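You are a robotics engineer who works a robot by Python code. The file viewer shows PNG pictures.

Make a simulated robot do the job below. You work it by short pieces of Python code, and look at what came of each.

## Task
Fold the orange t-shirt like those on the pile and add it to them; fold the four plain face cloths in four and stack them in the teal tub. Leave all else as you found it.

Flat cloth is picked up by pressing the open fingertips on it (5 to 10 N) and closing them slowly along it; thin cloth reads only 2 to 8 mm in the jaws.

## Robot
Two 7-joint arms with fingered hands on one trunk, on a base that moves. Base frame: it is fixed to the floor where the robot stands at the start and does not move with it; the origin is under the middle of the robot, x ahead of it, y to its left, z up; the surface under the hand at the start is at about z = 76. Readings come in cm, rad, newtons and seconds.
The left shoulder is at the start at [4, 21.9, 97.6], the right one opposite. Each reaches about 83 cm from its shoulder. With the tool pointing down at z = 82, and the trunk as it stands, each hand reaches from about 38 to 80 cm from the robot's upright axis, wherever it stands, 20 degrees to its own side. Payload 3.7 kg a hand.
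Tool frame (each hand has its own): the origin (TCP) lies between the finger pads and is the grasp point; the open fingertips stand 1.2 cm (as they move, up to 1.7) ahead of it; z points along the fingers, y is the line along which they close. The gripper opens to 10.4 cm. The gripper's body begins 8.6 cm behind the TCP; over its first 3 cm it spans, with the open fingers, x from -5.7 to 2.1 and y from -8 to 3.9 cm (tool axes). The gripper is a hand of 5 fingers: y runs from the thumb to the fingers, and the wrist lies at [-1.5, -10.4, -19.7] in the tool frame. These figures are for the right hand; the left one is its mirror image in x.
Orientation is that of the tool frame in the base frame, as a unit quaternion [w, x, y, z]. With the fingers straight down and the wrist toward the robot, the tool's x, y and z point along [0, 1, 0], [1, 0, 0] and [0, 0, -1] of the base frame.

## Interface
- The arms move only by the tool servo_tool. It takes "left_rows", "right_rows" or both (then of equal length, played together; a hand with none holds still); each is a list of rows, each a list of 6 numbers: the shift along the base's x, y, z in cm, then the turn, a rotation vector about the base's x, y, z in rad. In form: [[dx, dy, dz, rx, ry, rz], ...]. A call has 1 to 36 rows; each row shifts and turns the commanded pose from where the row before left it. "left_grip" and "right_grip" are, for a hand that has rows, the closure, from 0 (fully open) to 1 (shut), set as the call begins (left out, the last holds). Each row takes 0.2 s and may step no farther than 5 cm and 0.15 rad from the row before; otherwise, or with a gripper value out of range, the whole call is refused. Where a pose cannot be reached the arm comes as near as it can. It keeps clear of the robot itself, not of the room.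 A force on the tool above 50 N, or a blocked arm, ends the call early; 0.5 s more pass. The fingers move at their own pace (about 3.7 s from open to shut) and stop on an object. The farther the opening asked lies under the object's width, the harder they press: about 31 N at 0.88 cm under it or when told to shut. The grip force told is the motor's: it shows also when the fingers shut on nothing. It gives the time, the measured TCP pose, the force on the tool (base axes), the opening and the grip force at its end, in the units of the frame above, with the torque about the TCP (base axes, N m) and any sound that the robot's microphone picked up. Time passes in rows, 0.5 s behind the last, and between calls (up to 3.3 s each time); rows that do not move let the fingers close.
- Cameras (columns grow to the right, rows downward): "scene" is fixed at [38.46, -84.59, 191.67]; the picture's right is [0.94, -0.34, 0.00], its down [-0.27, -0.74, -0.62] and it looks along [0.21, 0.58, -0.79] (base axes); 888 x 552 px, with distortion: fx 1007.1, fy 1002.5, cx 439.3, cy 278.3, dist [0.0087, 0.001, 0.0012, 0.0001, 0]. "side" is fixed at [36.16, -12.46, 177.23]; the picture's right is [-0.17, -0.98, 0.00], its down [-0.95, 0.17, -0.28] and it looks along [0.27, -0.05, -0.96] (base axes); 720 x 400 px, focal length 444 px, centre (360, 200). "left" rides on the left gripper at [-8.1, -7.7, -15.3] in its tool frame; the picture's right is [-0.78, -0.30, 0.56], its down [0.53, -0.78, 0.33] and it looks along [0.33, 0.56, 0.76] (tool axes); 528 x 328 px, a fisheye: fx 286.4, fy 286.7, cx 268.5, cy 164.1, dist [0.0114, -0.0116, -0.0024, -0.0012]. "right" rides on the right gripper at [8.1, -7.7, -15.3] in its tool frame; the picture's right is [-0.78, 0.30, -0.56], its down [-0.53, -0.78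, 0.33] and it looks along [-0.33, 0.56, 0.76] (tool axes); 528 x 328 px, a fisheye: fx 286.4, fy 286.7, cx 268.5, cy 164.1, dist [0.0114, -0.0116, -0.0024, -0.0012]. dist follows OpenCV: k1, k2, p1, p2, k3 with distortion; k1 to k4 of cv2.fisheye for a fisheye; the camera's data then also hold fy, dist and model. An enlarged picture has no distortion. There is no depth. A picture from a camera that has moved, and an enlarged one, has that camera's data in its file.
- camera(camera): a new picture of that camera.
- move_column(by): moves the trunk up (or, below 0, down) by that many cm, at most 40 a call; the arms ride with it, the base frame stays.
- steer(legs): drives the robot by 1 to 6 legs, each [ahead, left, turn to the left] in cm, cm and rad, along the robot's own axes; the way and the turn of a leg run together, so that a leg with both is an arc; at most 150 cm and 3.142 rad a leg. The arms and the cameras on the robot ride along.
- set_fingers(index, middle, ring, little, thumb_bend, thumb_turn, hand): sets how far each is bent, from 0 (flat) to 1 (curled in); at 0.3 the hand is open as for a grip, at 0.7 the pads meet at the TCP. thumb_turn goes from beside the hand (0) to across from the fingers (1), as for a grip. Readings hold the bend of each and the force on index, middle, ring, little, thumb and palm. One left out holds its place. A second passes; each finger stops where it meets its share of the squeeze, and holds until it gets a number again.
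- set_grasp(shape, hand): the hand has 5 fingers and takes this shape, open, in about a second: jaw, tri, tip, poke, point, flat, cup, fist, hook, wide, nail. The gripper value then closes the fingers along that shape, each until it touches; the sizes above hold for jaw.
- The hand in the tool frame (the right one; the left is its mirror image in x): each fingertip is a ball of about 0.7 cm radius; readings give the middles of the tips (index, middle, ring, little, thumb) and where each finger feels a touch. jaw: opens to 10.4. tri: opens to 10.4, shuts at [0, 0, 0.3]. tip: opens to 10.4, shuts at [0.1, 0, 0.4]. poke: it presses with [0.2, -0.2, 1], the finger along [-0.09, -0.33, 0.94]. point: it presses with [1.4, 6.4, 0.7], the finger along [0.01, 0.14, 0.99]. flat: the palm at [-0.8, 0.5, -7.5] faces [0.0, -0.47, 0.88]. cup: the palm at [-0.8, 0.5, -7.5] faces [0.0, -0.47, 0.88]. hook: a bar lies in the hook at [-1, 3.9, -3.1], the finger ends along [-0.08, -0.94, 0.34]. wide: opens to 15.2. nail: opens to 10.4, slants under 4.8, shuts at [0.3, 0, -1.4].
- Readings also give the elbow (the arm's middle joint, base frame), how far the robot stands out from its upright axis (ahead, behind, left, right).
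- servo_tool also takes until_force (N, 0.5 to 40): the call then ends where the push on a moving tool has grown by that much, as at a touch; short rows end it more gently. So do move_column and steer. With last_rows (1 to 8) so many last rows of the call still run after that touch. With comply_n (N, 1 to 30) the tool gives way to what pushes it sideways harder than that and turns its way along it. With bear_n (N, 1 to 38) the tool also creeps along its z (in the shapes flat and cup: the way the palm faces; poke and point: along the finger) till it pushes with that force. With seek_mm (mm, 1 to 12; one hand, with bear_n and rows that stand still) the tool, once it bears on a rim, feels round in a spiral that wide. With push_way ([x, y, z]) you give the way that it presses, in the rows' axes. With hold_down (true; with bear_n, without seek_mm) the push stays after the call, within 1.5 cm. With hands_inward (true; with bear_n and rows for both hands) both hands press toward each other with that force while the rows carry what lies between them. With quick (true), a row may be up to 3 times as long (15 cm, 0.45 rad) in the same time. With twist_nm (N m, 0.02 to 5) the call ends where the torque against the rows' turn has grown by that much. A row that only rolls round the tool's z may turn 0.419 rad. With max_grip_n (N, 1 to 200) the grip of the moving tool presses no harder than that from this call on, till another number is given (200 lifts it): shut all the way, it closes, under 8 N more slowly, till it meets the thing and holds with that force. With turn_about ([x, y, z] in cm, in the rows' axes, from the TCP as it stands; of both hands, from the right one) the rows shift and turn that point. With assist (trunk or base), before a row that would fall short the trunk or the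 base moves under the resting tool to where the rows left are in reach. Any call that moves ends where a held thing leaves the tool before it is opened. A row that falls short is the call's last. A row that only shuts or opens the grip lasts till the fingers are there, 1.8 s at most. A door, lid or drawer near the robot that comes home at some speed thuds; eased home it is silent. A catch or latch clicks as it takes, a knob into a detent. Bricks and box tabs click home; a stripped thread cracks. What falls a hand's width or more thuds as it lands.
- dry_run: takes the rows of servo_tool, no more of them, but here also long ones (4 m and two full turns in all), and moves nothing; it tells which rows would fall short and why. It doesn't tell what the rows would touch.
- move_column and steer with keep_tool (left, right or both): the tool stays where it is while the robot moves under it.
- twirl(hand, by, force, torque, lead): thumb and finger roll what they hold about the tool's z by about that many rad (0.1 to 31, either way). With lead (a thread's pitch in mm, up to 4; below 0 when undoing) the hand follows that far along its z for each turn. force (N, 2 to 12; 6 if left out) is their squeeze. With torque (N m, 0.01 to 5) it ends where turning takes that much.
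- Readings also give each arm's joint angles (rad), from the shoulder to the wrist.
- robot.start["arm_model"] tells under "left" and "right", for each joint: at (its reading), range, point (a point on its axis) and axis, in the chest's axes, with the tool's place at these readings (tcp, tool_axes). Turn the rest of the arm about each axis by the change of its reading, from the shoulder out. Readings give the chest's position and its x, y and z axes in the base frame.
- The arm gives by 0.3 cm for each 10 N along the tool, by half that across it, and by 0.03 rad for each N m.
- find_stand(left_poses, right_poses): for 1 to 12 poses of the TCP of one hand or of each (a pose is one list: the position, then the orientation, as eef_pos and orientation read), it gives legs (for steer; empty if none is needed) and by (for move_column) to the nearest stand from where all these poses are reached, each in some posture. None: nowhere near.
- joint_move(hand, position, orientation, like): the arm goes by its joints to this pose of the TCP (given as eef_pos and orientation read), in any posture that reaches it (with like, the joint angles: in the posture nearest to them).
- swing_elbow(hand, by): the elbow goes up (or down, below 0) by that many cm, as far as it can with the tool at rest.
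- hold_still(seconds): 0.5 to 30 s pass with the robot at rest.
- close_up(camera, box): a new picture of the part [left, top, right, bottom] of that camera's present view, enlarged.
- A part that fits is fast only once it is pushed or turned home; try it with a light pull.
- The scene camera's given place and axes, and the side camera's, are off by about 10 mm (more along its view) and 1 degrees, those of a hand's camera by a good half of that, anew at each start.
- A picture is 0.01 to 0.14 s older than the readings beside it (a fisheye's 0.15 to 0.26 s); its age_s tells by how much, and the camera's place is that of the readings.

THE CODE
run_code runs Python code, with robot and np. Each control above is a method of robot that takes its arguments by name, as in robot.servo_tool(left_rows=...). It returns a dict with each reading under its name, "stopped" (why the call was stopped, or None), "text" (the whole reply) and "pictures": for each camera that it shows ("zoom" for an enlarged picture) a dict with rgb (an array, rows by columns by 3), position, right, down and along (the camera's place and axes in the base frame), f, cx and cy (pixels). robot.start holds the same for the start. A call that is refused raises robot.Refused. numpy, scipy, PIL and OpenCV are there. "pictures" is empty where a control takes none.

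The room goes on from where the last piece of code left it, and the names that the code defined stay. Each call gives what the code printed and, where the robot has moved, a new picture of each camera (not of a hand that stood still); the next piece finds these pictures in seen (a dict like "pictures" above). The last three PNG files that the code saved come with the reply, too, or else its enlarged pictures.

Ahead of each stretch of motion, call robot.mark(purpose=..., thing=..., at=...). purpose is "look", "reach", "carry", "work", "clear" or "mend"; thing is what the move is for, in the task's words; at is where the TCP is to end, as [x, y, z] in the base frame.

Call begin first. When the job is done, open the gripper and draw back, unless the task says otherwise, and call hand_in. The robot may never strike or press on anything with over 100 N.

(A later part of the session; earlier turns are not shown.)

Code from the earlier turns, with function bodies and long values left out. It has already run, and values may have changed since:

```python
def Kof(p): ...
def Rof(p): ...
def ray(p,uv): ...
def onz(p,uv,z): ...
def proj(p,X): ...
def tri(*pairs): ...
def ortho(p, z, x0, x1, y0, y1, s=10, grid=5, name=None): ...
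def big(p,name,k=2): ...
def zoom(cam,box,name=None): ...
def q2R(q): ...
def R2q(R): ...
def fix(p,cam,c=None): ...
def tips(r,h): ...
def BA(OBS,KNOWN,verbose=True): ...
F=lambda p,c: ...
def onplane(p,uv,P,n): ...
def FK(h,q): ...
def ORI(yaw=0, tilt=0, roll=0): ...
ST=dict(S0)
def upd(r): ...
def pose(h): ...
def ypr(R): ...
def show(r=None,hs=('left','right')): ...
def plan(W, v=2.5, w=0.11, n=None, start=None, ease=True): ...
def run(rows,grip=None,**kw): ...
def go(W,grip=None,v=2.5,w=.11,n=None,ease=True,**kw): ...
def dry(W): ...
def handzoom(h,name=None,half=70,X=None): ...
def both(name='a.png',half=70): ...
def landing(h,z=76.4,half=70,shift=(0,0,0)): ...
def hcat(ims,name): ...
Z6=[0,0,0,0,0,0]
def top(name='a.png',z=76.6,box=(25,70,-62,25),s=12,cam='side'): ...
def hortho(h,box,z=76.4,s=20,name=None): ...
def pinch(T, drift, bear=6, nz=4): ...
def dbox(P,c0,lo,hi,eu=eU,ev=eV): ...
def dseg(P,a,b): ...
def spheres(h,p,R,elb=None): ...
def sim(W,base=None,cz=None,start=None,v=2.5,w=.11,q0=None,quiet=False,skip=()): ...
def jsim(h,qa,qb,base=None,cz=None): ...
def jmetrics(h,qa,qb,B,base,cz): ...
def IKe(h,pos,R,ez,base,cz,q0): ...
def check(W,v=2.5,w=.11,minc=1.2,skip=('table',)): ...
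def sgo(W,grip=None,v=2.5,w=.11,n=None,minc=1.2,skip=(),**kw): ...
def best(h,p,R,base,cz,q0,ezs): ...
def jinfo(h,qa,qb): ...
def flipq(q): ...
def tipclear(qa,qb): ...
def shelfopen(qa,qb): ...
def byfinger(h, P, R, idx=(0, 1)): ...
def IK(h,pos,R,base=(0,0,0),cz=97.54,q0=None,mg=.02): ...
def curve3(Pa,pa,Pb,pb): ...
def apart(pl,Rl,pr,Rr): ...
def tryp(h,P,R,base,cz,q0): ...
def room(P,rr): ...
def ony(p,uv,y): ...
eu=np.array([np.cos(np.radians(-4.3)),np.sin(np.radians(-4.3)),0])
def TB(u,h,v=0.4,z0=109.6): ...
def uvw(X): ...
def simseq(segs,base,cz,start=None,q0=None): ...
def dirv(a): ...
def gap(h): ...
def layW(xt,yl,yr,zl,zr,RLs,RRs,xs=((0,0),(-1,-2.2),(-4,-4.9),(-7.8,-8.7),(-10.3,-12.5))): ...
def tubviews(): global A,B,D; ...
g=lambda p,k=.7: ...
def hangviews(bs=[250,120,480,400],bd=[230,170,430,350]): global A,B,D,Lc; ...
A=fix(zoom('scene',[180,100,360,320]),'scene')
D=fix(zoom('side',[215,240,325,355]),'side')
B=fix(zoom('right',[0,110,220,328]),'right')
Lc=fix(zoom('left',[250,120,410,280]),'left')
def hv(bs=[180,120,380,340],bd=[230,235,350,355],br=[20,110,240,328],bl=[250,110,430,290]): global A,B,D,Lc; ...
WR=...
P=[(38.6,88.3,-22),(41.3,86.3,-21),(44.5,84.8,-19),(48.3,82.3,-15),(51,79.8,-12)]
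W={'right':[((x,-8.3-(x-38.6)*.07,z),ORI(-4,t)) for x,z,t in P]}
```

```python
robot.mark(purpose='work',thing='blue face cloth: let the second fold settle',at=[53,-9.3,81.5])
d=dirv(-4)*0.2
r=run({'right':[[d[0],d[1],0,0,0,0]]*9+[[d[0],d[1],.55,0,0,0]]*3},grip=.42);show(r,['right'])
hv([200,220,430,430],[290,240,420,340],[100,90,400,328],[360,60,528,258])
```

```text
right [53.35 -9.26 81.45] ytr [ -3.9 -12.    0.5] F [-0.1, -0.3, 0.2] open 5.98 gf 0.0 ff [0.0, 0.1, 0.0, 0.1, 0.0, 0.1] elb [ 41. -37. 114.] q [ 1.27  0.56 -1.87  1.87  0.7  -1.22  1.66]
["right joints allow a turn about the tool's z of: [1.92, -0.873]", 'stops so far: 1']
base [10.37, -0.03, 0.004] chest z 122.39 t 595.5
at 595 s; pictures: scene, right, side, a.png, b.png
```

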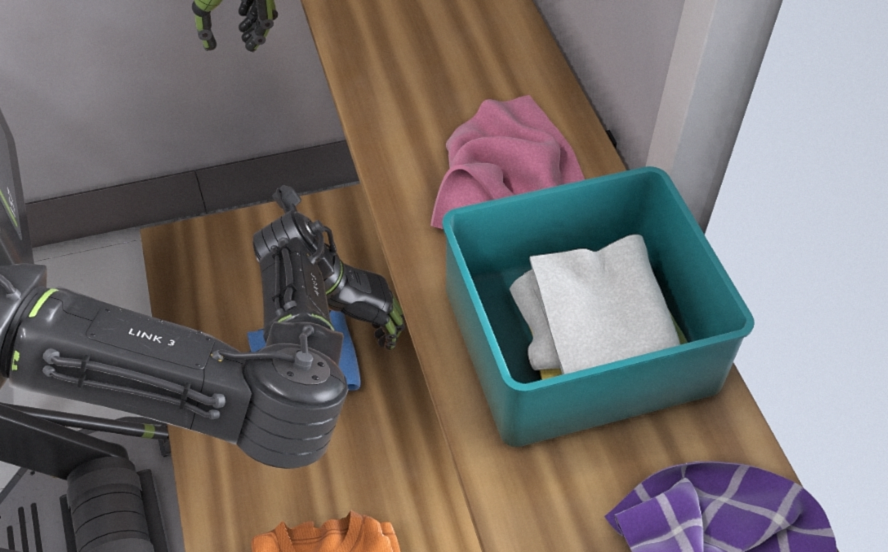

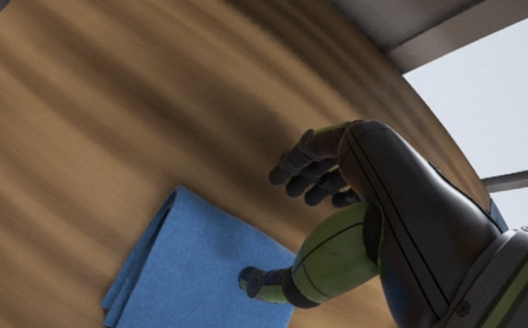

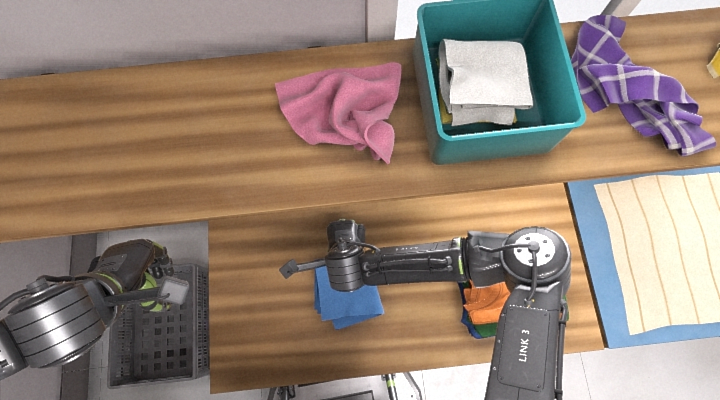

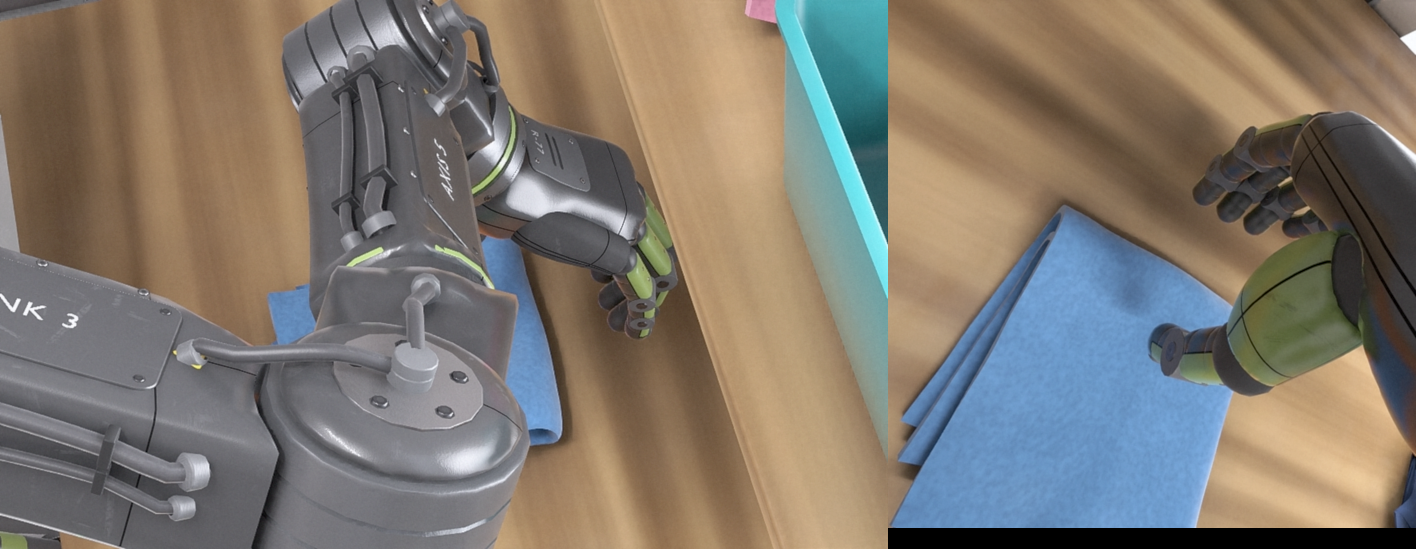

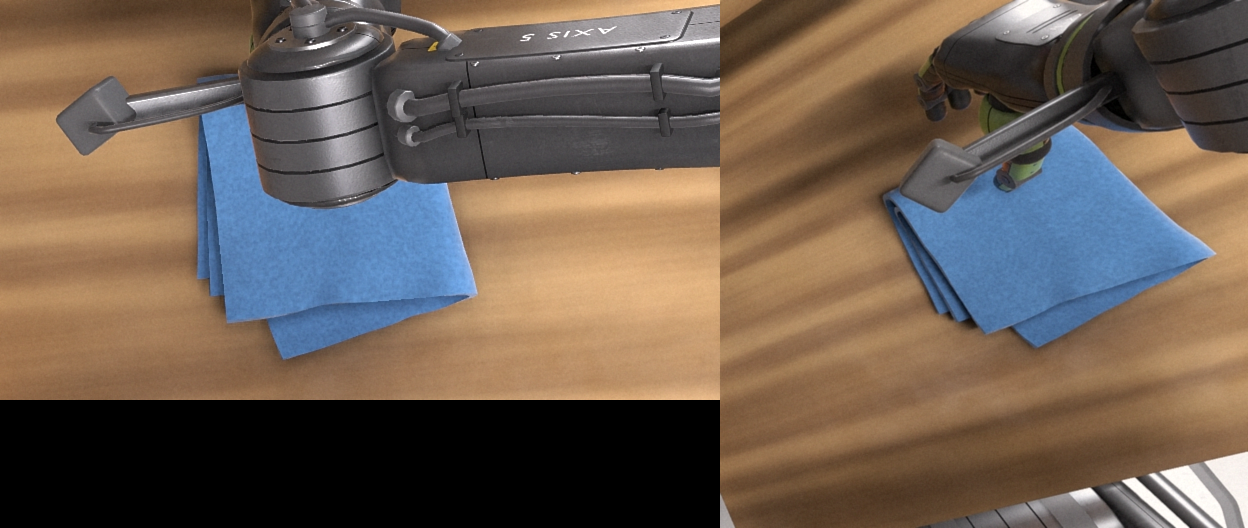

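```python
print('corners',onz(D,[(197,279),(210,296)],76.7).round(1),onz(D,[(227,323),(284,359),(477,294)],77.3).round(1))
print('fold L',tri((D,(198,76)),(B,(176,205)),(Lc,(164,193))))
F=onz(B,[(176,205),(230,236),(290,268),(340,300)],77.6);print(F.round(1))
print(onz(A,[(560,430),(548,335),(522,250)],77.4).round(1))
print(tips(ST,'right').round(1))
```

```text
corners [[43.2 -1.5 76.7]
 [42.1 -2.1 76.7]] [[ 40.5  -2.8  77.3]
 [ 38.2  -5.6  77.3]
 [ 39.7 -16.4  77.3]]
fold L (array([53.79, -3.28, 78.7 ]), [0.1, 0.3, 0.21])
[[ 53.8  -3.1  77.6]
 [ 53.6  -6.4  77.6]
 [ 53.4 -10.3  77.6]
 [ 53.  -14.1  77.6]]
[[ 52.6 -15.7  77.4]
 [ 53.7  -9.9  77.4]
 [ 54.   -4.3  77.4]]
[[ 56.9  -8.9  80.3]
 [ 56.8 -10.5  80.3]
 [ 56.8 -12.2  80.6]
 [ 57.2 -13.8  81.8]
 [ 49.5  -9.   81.9]]
at 595 s; pictures: none, as the robot has not moved
```

```python
Rf=ORI(-7,-11)
robot.mark(purpose='reach',thing='folded blue face cloth, at its folded edge',at=[51.3,-8.2,77.9])
r=sgo({'right':[((51.9,-8.5,80.4),Rf),((51.3,-8.2,78.3),Rf)]},v=1.1,minc=1.0,skip=('table',))
r=run({'right':[Z6]*5},bear_n=6);show(r,['right']);print(tips(ST,'right').round(1))
z=handzoom('right',half=90);hcat([z['rgb']],'a.png')
```

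```text
right [51.29 -8.2  78.26] ytr [ -7.1 -11.4  -0.3] F [-0.3, -0.1, 0.2] open 5.98 gf 0.1 ff [0.1, 0.1, 0.0, 0.0, 0.0, 0.0] elb [ 41. -36. 111.] q [ 1.18  0.51 -1.88  1.85  0.6  -1.28  1.77]
["right joints allow a turn about the tool's z of: [1.92, -1.047]", 'stops so far: 1']
base [10.37, -0.03, 0.004] chest z 122.39 t 596.9
right [51.22 -8.12 77.71] ytr [ -7.3 -11.   -0.2] F [0.3, -1.4, 7.7] open 5.99 gf 0.2 ff [6.3, 0.1, 0.1, 0.1, 0.0, 0.1] elb [ 41. -36. 110.] q [ 1.16  0.5  -1.89  1.84  0.58 -1.27  1.78]
["right joints allow a turn about the tool's z of: [1.92, -1.047]", 'stops so far: 1']
base [10.37, -0.03, 0.003] chest z 122.43 t 598.2
[[ 54.7  -8.   76.5]
 [ 54.6  -9.6  76.6]
 [ 54.5 -11.2  77. ]
 [ 54.8 -12.9  78.2]
 [ 47.4  -7.6  78.1]]
at 598 s; pictures: scene, right, side, a.png
```

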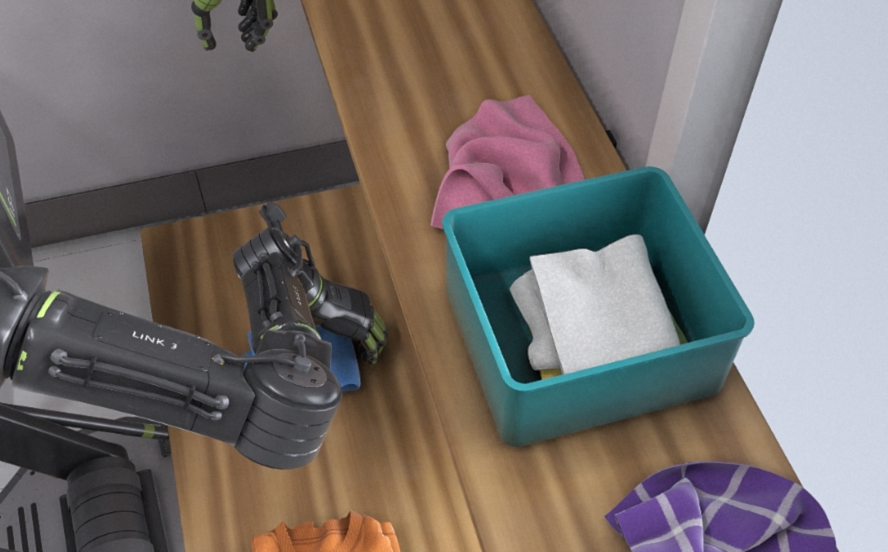

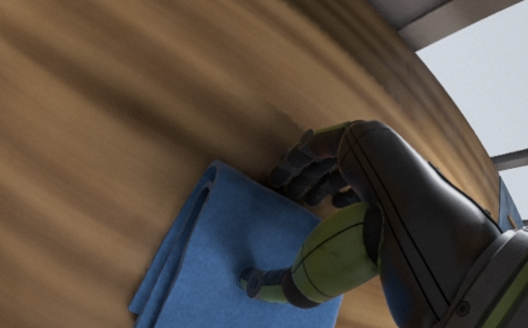

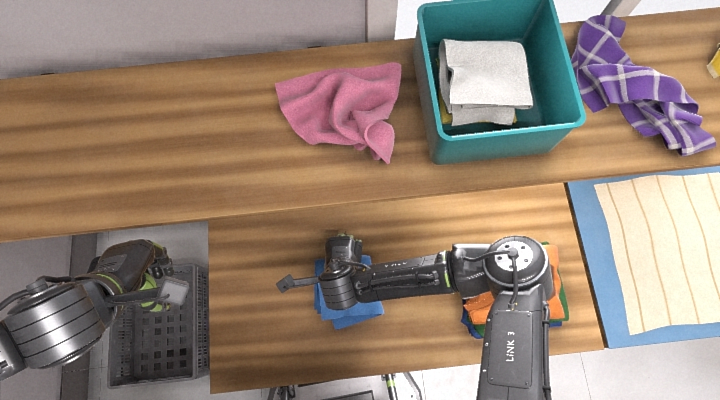

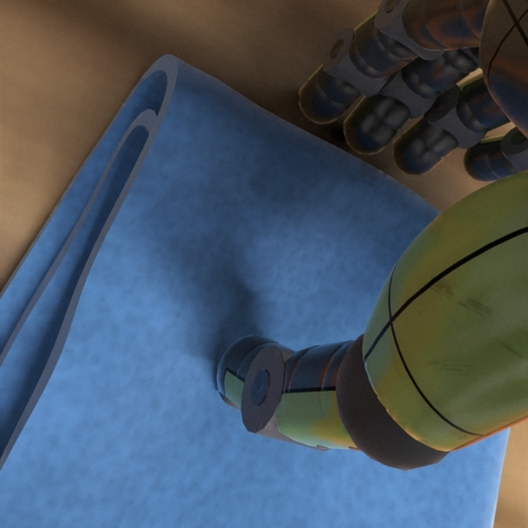

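```python
r=run({'right':[Z6]*12},grip=1.0,bear_n=6);show(r,['right']);print(gap('right'))
hv([200,220,430,430],[290,240,420,340],[100,90,400,328],[360,60,528,258])
```

```text
right [51.06 -8.1  77.52] ytr [ -7.1 -11.5  -0.2] F [-2.2, -0.5, 6.3] open 0.0 gf 30.9 ff [0.0, 0.0, 0.1, 0.0, 0.1, 0.0] elb [ 41. -36. 110.] q [ 1.16  0.5  -1.88  1.84  0.58 -1.26  1.78]
["right joints allow a turn about the tool's z of: [1.92, -1.047]", 'stops so far: 1']
base [10.37, -0.03, 0.004] chest z 122.42 t 603.2
2.22
at 603 s; pictures: scene, right, side, a.png, b.png
```

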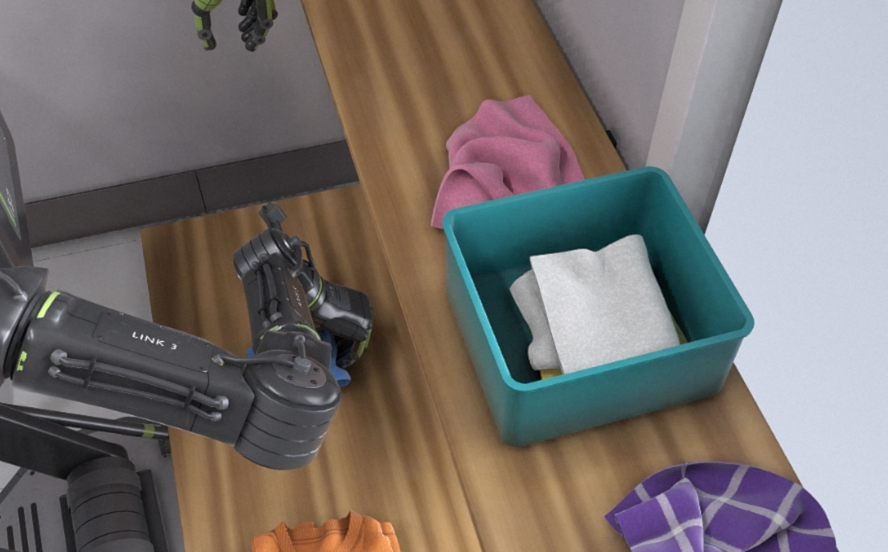

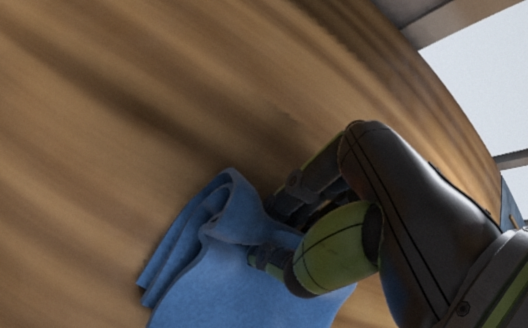

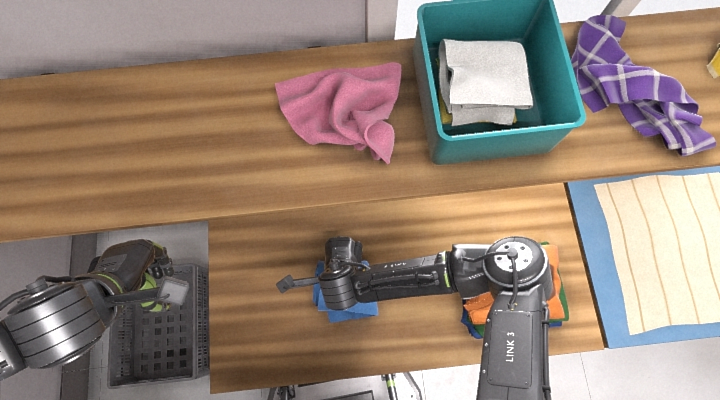

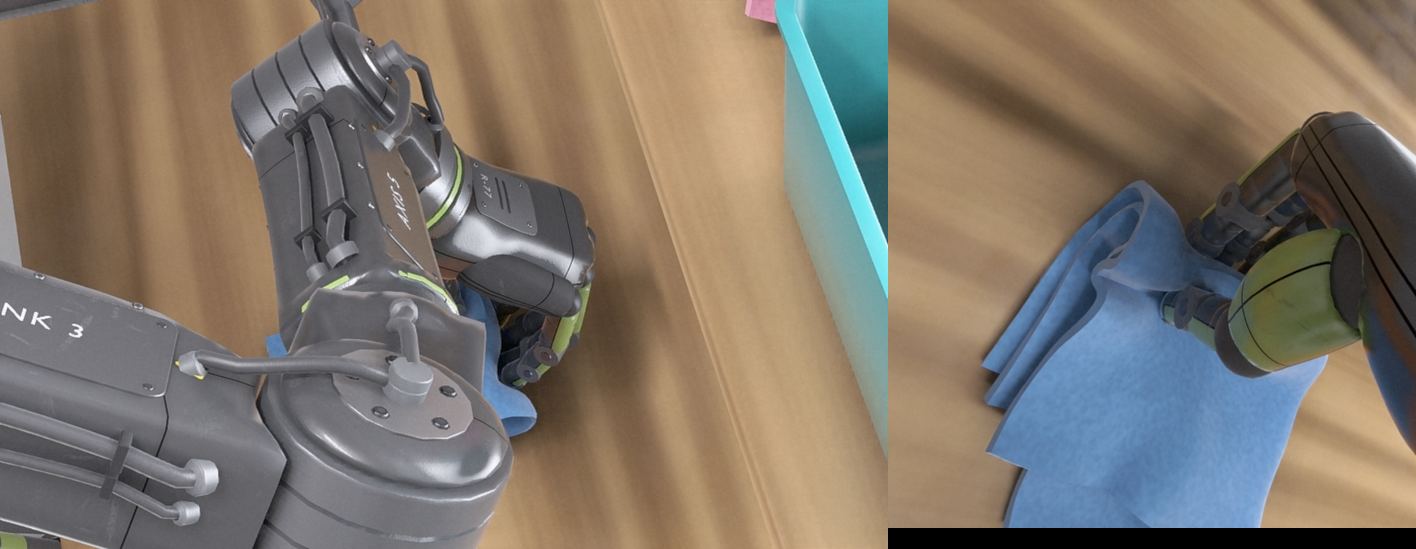

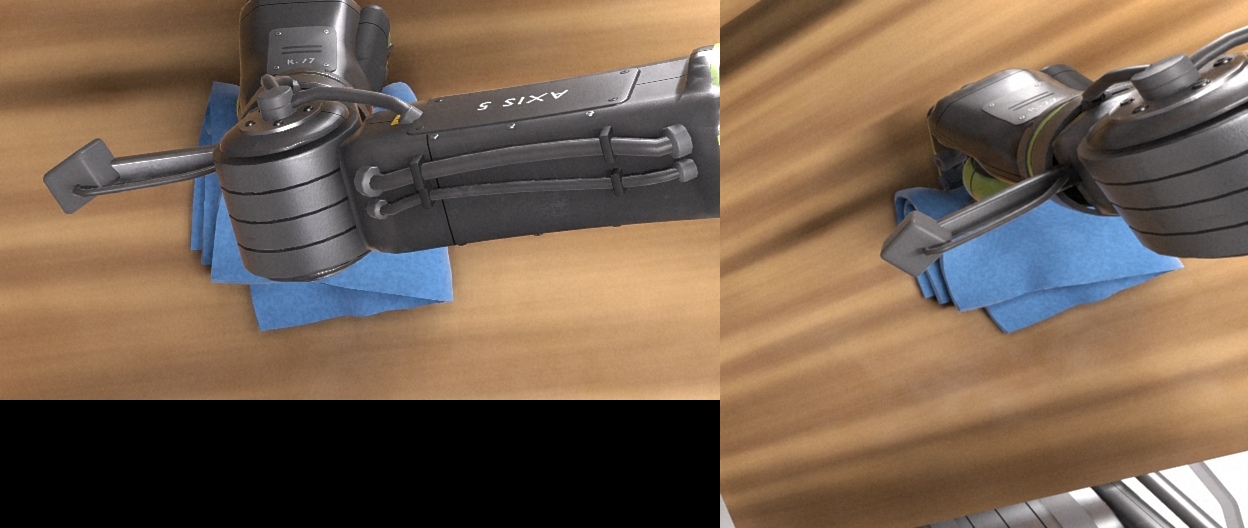

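```python
W={'right':[((50.6,-8.2,80.5),ORI(-7,-11)),((48.3,-9,87),ORI(-6,-11)),((48,-12.5,96),ORI(-4,-12)),((48.7,-17,106),ORI(-2,-13))]}
simseq([('lift',W)],ST['robot x, y, heading'],ST['chest position'][2])
robot.mark(purpose='carry',thing='folded blue face cloth to the teal tub',at=[74.5,-36.5,117.5])
r=sgo(W,v=1.8,minc=1.0,skip=('table',));print(gap('right'))
robot.hold_still(seconds=0.5)
hv([250,200,440,390],[340,230,460,340],[130,130,330,328],[400,60,528,228])
```

```text
lift: r e0.0 j2 0.52 j4 1.87..2.31 j6 -1.55..-1.28 {'shelf': 2.0} |  apart 11.9
right [ 48.75 -17.09 105.79] ytr [ -1.9 -12.8   0.1] F [-0.2, 0.0, 0.0] open 0.0 gf 31.5 ff [0.1, 0.0, 0.1, 0.0, 0.0, 0.0] elb [ 35. -47. 125.] q [ 1.69  0.94 -1.52  2.3   1.31 -1.56  1.39]
["right joints allow a turn about the tool's z of: [2.269, -4.014]", 'stops so far: 1']
base [10.37, -0.03, 0.004] chest z 122.54 t 607.8
2.11
at 608 s; pictures: scene, right, side, a.png, b.png
```

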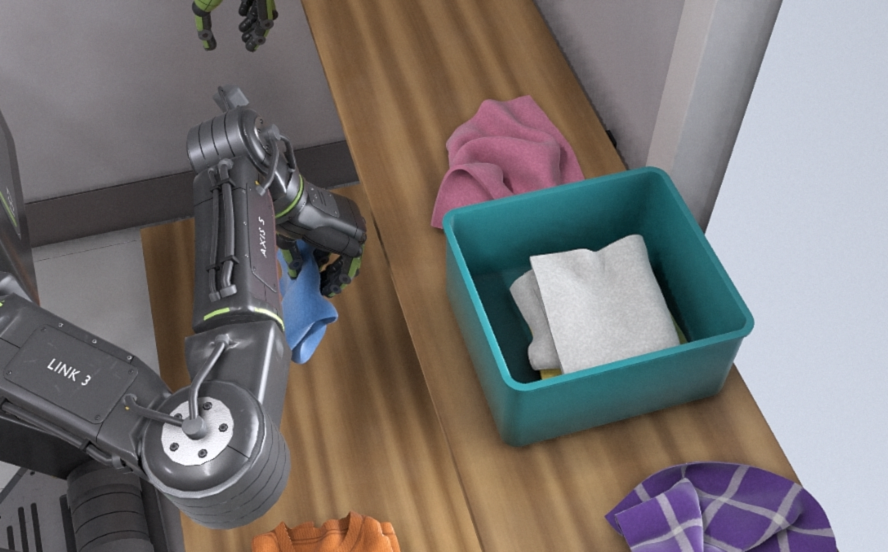

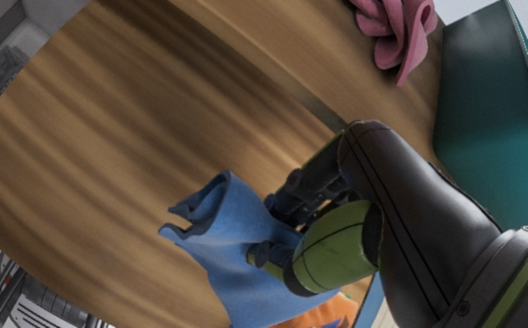

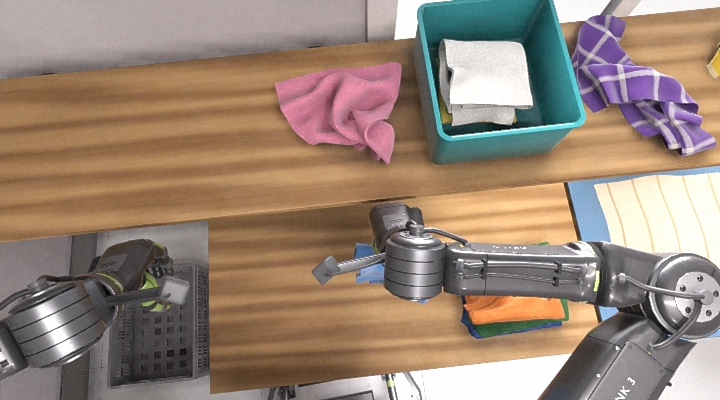

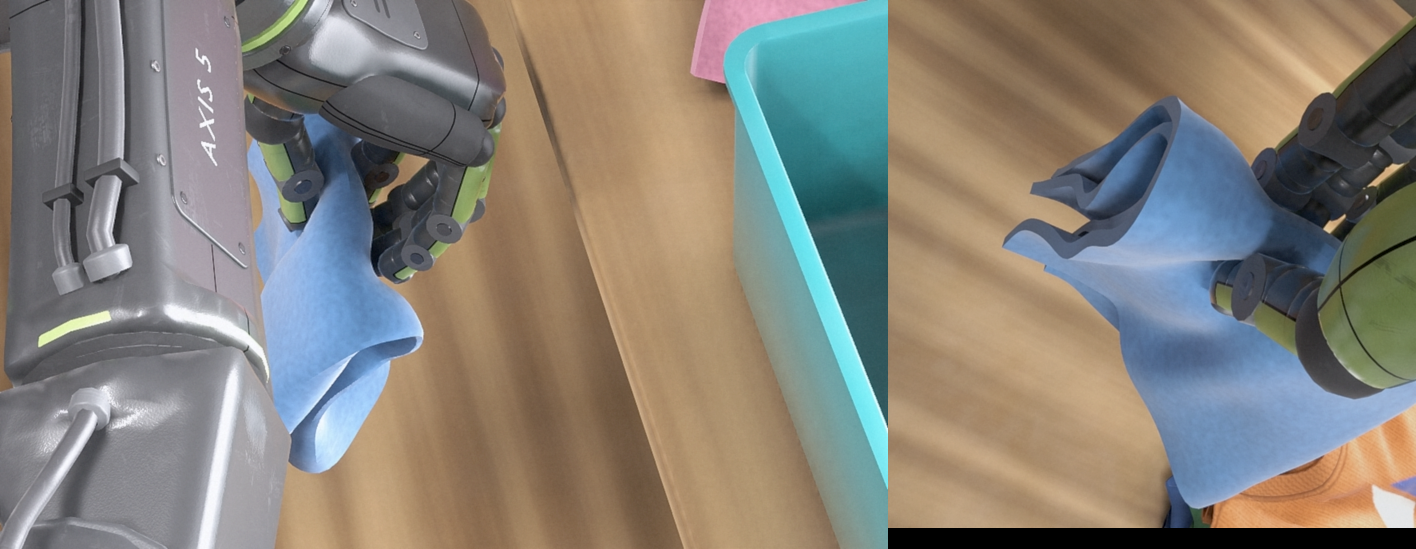

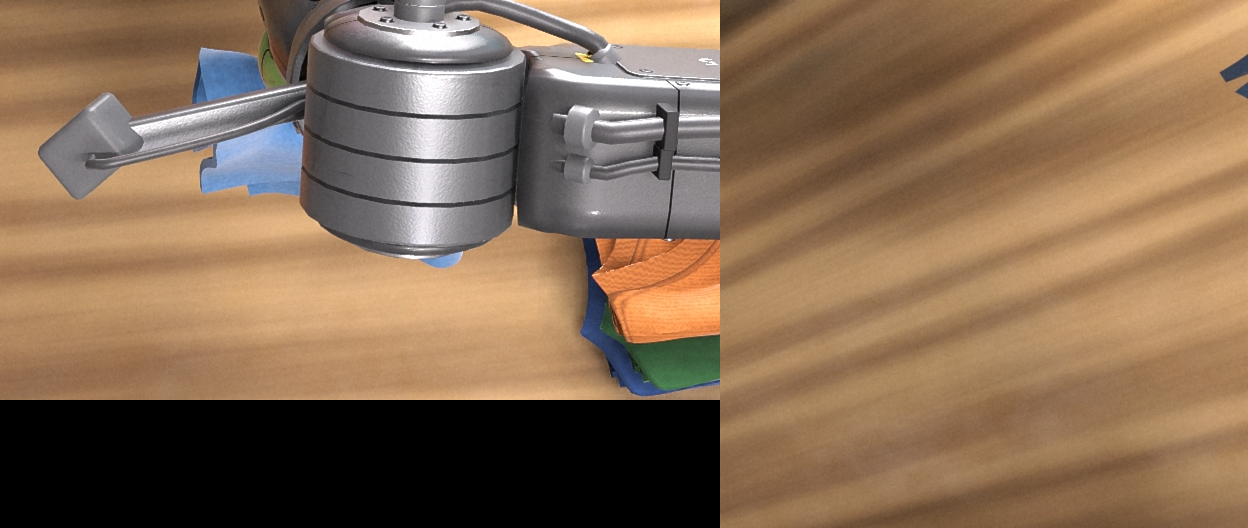

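```python
p0=pose('right')[0]
L2=fix(zoom('left',[488,60,528,120]),'left');hcat([g(L2,.7)],'c.png')
for nm,pp in {'top outer':((B,(116,245)),(D,(203,191))),'top inner':((B,(156,270)),(D,(249,194))),'top crease':((B,(310,508)),(D,(440,267))),'apex L':((B,(283,97)),(D,(201,48)))}.items():
    X,e=tri(*pp);print(nm,(X-p0).round(1),e)
A3=fix(zoom('scene',[430,150,770,460]),'scene');D3=fix(zoom('side',[410,0,600,170]),'side')
hcat([A3['rgb']],'a.png');hcat([D3['rgb']],'b.png')
```

```text
top outer [-3.7  5.4 -7. ] [0.04, 0.04]
top inner [-4.   3.2 -9.9] [0.02, 0.02]
top crease [-9.1 -4.8 -6. ] [0.13, 0.13]
apex L [1.6 4.5 0.7] [0.03, 0.03]
at 608 s; pictures: c.png, a.png, b.png
```

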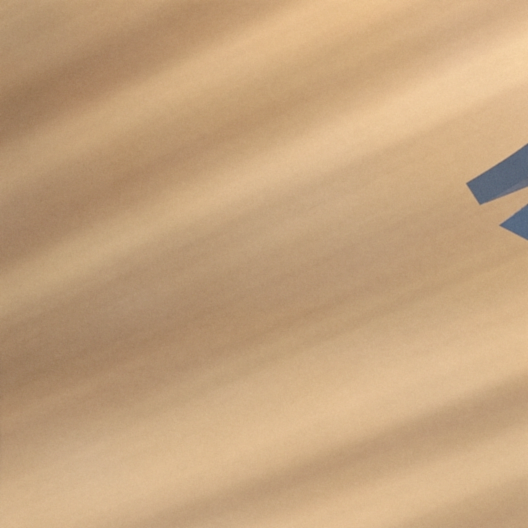

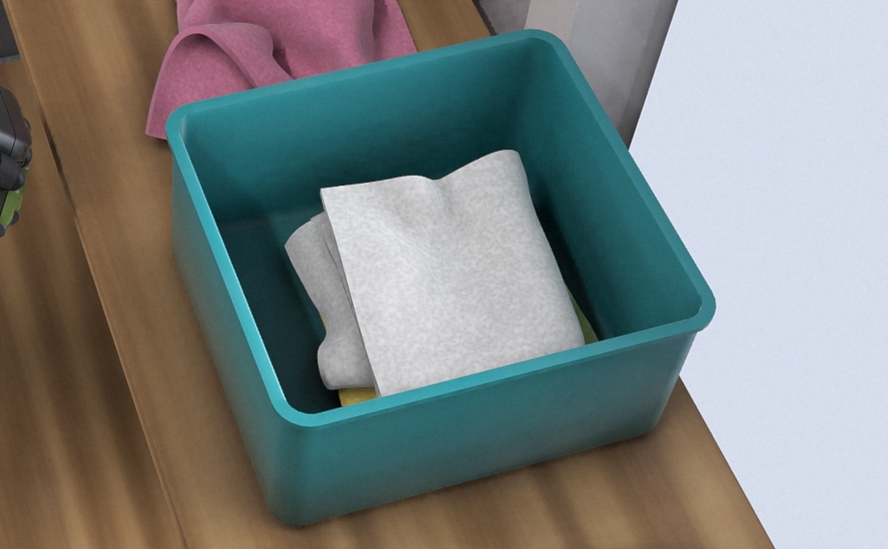

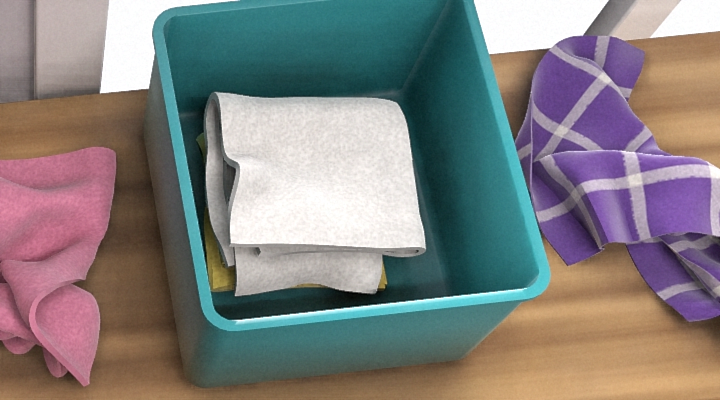

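```python
for nm,pp in {'w top L':((D3,(231,243)),(A3,(321,189))),'w apex L':((D3,(215,94)),(A3,(515,152))),'w bot L':((D3,(236,296)),(A3,(286,246))),'w top R':((D3,(424,250)),(A3,(380,395))),'w bot R':((D3,(376,292)),(A3,(326,386))),'w ridge':((D3,(236,165)),(A3,(435,180)))}.items():
    X,e=tri(*pp);print(nm,uvw(X),e)
print('near rim inner',[uvw(x) for x in onz(D3,[(260,319),(500,291)],120.3)],[uvw(x) for x in onz(A3,[(196,180),(270,360)],120.3)])
print('far rim inner',[uvw(x) for x in onz(A3,[(570,70),(685,265)],120.3)])
print('left rim inner',[uvw(x) for x in onz(D3,[(168,60),(212,280)],120.3)],[uvw(x) for x in onz(A3,[(240,106),(490,50)],120.3)])
print('right rim inner',[uvw(x) for x in onz(A3,[(350,405),(650,329)],120.3)])
print('bottom inner',(tri((B,(143,190)),(L2,(500,225)))[0]-p0).round(1),'bottom outer',(tri((B,(165,175)),(L2,(473,193)))[0]-p0).round(1),tri((B,(165,175)),(L2,(473,193)))[1],tri((B,(143,190)),(L2,(473,193))),tri((B,(143,190)),(L2,(500,225))))
for y in (-21,-22,-23): print((ony(A,(318,472),y)-p0).round(1))
```

```text
w top L [-2.6  6.6  5.5] [0.05, 0.05]
w apex L [8.5 5.9 5.8] [0.09, 0.09]
w bot L [-4.7  5.9  1.9] [0.01, 0.01]
w top R [-3.9 -6.3  4.6] [0.03, 0.03]
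w bot R [-5.6 -3.6  2.1] [0.06, 0.06]
w ridge [3.4 5.3 5.5] [0.17, 0.17]
near rim inner [array([-10.4,   7.1,  10.7]), array([-10. ,  -7.3,  10.7])] [array([-10.3,   5. ,  10.7]), array([-10.1,  -6.5,  10.7])]
far rim inner [array([11.2,  6.8, 10.7]), array([11.3, -6.8, 10.7])]
left rim inner [array([ 8. ,  9.9, 10.7]), array([-7.6,  9.5, 10.7])] [array([-6.7,  9.2, 10.7]), array([ 7.6,  9.3, 10.7])]
right rim inner [array([-7.3, -9.9, 10.7]), array([ 8. , -9.8, 10.7])]
bottom inner [-1.4  5.6 -6.9] bottom outer [-0.6  5.1 -7.6] [0.16, 0.16] (array([ 47.63, -11.44,  99.19]), [0.55, 0.55]) (array([ 47.34, -11.51,  98.93]), [0.24, 0.24])
[ -3.7  -3.9 -11.5]
[ -3.8  -4.9 -10. ]
[-3.9 -5.9 -8.5]
at 608 s; pictures: none, as the robot has not moved
```

```python
W={'right':[((49.2,-23,119),ORI(-1,-14)),((53,-31,130.5),ORI(0,-13)),(TB(-8.5,23.0,1.1),ORI(1,-11)),(TB(-3.2,21.0,1.1),ORI(1,-10)),(TB(-2.4,15.5,1.1),ORI(1,-9))]}
simseq([('carry',W)],ST['robot x, y, heading'],ST['chest position'][2])
r=sgo(W,v=1.9,minc=1.0);print(gap('right'))
robot.hold_still(seconds=0.5)
tubviews();print(uvw(pose('right')[0]))
```

```text
carry: r e0.0 j2 0.73 j4 0.94..2.28 j6 -1.95..-1.57 {'shelf': 2.0} |  apart 12.1
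right [ 67.54 -36.   125.02] ytr [ 0.8 -9.  -0. ] F [-0.1, -0.3, -0.1] open 0.0 gf 30.8 ff [0.0, 0.0, 0.0, 0.0, 0.0, 0.0] elb [ 35. -44. 132.] q [ 2.01  0.84 -1.48  1.14  1.52 -1.6   0.29]
["right joints allow a turn about the tool's z of: [1.745, -0.873]", 'stops so far: 1']
base [10.37, -0.03, 0.004] chest z 122.38 t 615.2
2.26
[-2.3  1.  15.4]
at 616 s; pictures: scene, right, side, a.png, b.png
```

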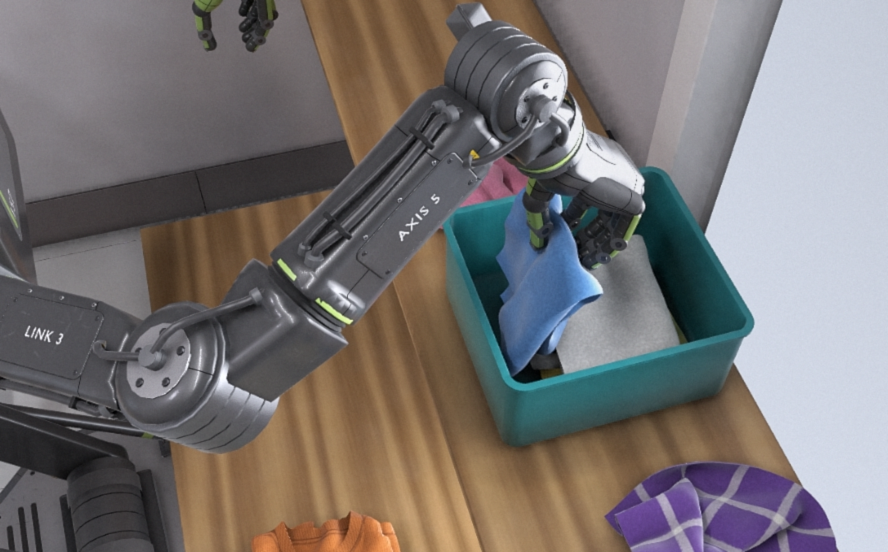

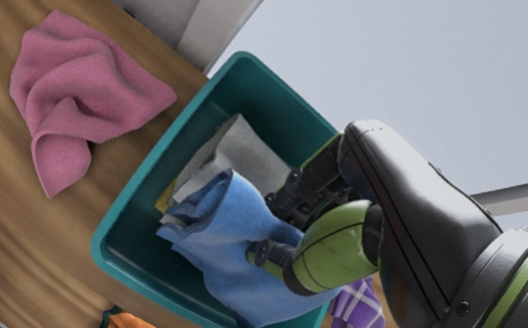

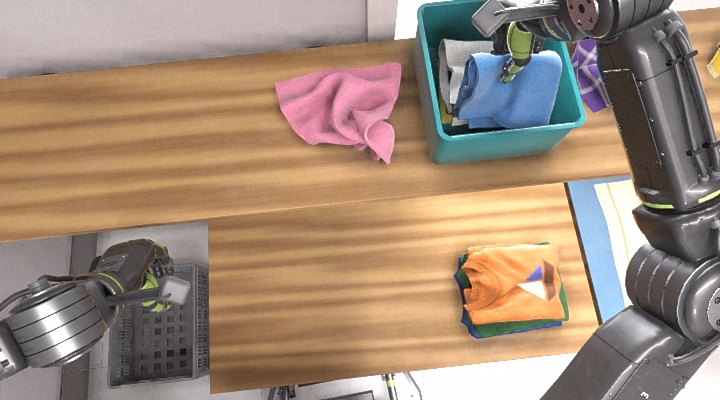

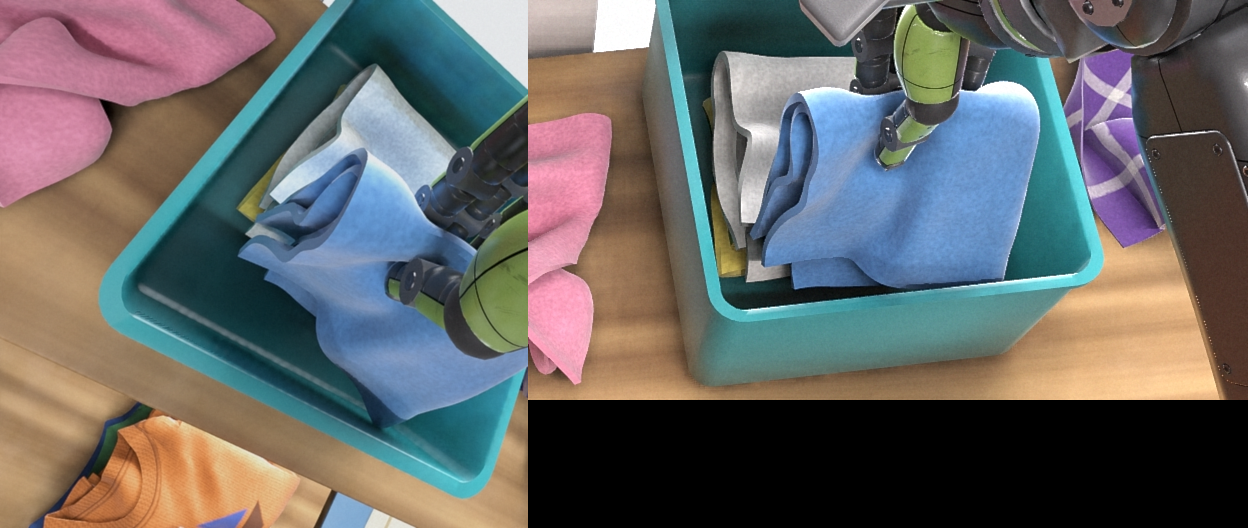

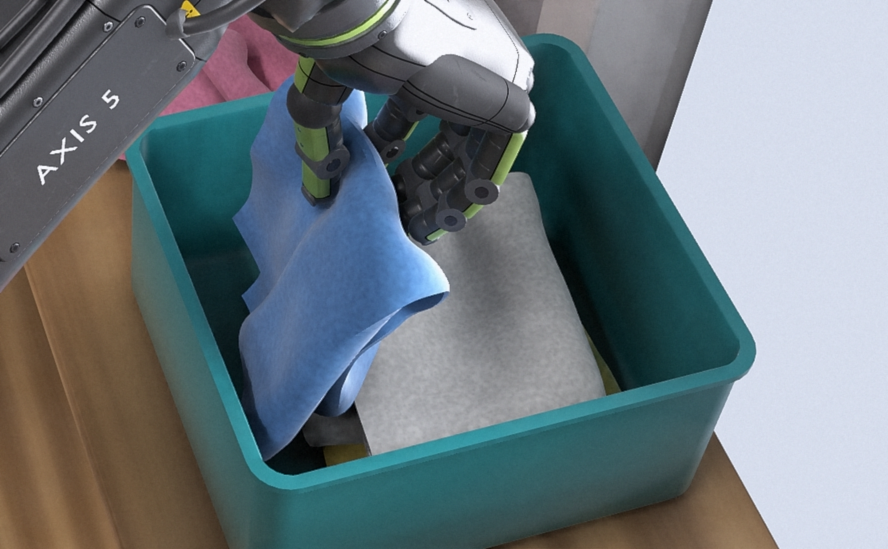

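```python
for nm,pp in {'bot inner':((B,(258,222)),(D,(224,238))),'top outer':((B,(239,255)),(D,(237,263))),'top inner':((B,(264,278)),(D,(266,288))),'apex':((B,(363,150)),(D,(275,92)))}.items():
    X,e=tri(*pp);print(nm,uvw(X),e)
for y in (-39.5,-40.5,-41.5): print(uvw(ony(A,(332,413),y)))
W={'right':[(TB(-1.9,13.3,1.1),ORI(1,-8)),(TB(0.4,12.4,1.1),ORI(1,-6)),(TB(2.8,10.7,1.1),ORI(0,-4)),(TB(4.1,9.0,1.1),ORI(0,-2)),(TB(4.4,8.0,1.1),ORI(0,-1))]}
r=sgo(W,v=0.9,w=.06,minc=0.4)
tubviews();print(uvw(pose('right')[0]),gap('right'))
```

```text
bot inner [-4.2  6.2  6.4] [0.19, 0.19]
top outer [-6.2  6.1  7.3] [0.12, 0.12]
top inner [-6.3  3.7  3.9] [0.12, 0.12]
apex [-1.2  5.4 16. ] [0.1, 0.1]
[-4.2 -2.6  2.5]
[-4.7 -3.7  4.3]
[-5.2 -4.7  6. ]
right [ 74.25 -36.38 117.63] ytr [ 0.3 -1.   0.3] F [0.0, 0.2, 0.5] open 0.0 gf 31.3 ff [0.0, 0.0, 0.0, 0.0, 0.0, 0.0] elb [ 37. -44. 128.] q [ 1.82  0.83 -1.47  1.12  1.42 -1.29  0.29]
["right joints allow a turn about the tool's z of: [1.571, -0.873]", 'stops so far: 1']
base [10.37, -0.03, 0.004] chest z 122.38 t 620.7
[4.4 1.2 8. ] 2.23
at 621 s; pictures: scene, right, side, a.png, b.png
```

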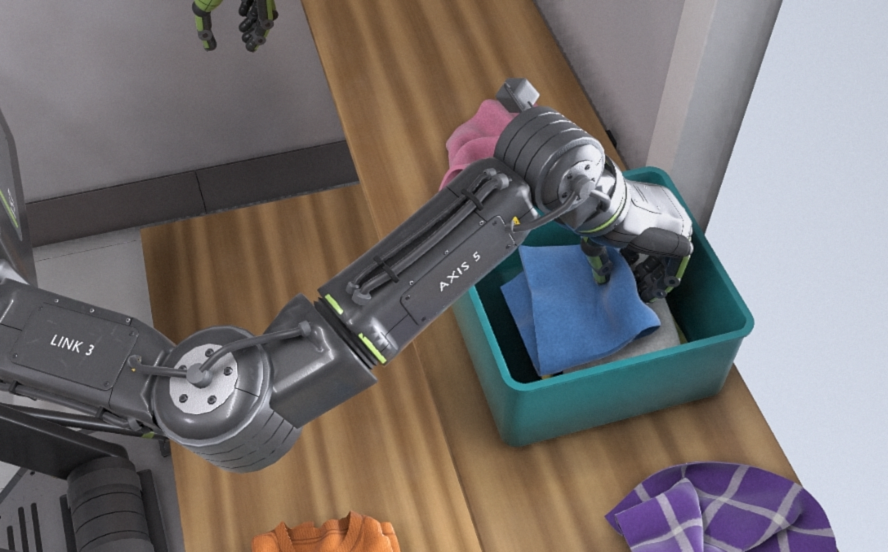

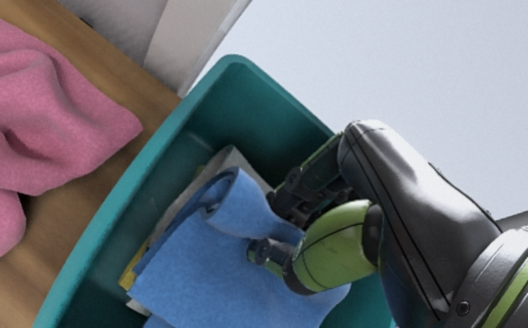

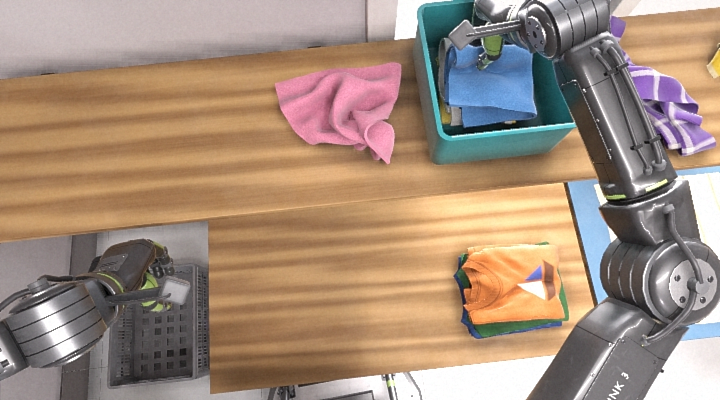

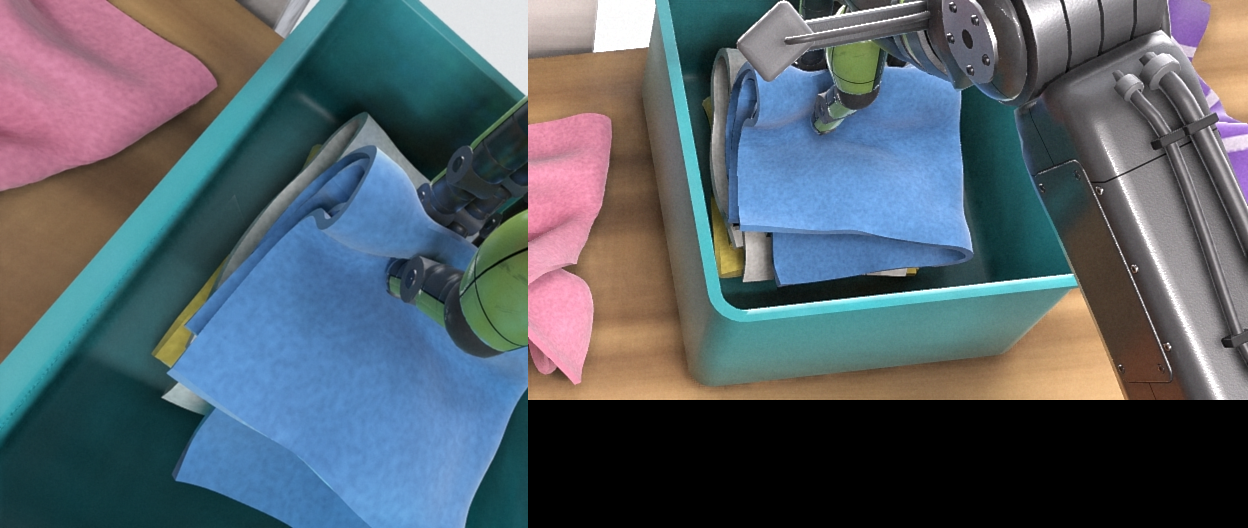

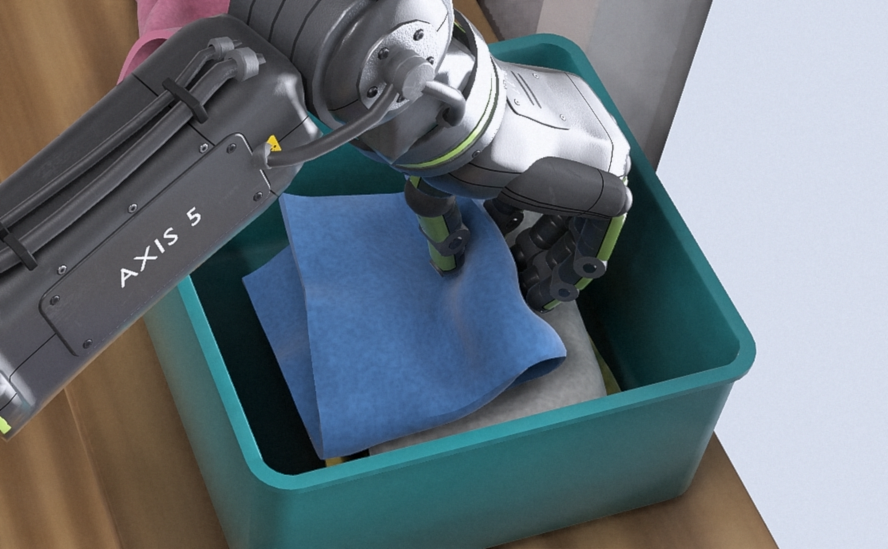

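```python
for nm,pp in {'bot inner':((B,(187,329)),(D,(202,223))),'top outer':((B,(169,373)),(D,(212,231)),(A,(280,195))),'top inner':((B,(175,478)),(D,(250,285)),(A,(243,279))),'apex':((B,(372,147)),(D,(222,68)))}.items():
    X,e=tri(*pp);print(nm,uvw(X),e)
robot.mark(purpose='clear',thing='blue face cloth',at=[53,-27.5,125.5])
d=eu*0.11
r=run({'right':[[d[0],d[1],0,0,0,0]]*4+[[d[0],d[1],.15,0,0,0]]*5},grip=0.62);show(r,['right'])
W={'right':[(TB(5.0,12.0,1.1),ORI(0,-1)),(TB(2,17,1.1),ORI(0,-2)),(TB(-5,19,2.0),ORI(0,-5)),((55,-28.5,126.5),ORI(0,-10)),((49.3,-23,118),ORI(0,-14))]}
r=sgo(W,grip=.68,v=2.0,w=.1,minc=-0.6)
A3=fix(zoom('scene',[430,150,770,460]),'scene');D3=fix(zoom('side',[410,0,600,170]),'side')
hcat([A3['rgb']],'a.png');hcat([D3['rgb']],'b.png')
```

```text
bot inner [-2.4  7.   5.1] [0.12, 0.12]
top outer [-3.7  7.   6.9] [0.18, 0.15, 0.06]
top inner [-6.2  4.6  4.4] [0.2, 0.21, 0.02]
apex [9.3 3.9 3.3] [0.16, 0.16]
right [ 75.19 -36.46 118.37] ytr [ 0.2 -0.7  0.2] F [0.7, 0.1, 0.5] open 3.72 gf 0.1 ff [0.1, 0.0, 0.0, 0.0, 0.0, 0.1] elb [ 37. -43. 129.] q [ 1.83  0.79 -1.46  1.04  1.42 -1.3   0.26]
["right joints allow a turn about the tool's z of: [1.396, -0.698]", 'stops so far: 1']
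base [10.37, -0.03, 0.004] chest z 122.38 t 623.0
right [ 49.28 -22.99 118.05] ytr [ -0.1 -14.   -0. ] F [-0.2, -0.2, 0.5] open 3.35 gf 0.0 ff [0.1, 0.1, 0.0, 0.1, 0.1, 0.1] elb [ 30. -49. 130.] q [ 2.    1.05 -1.44  2.1   1.66 -1.7   1.05]
["right joints allow a turn about the tool's z of: [2.269, -2.618]", 'stops so far: 1']
base [10.37, -0.03, 0.004] chest z 122.41 t 628.5
at 628 s; pictures: scene, right, side, a.png, b.png
```

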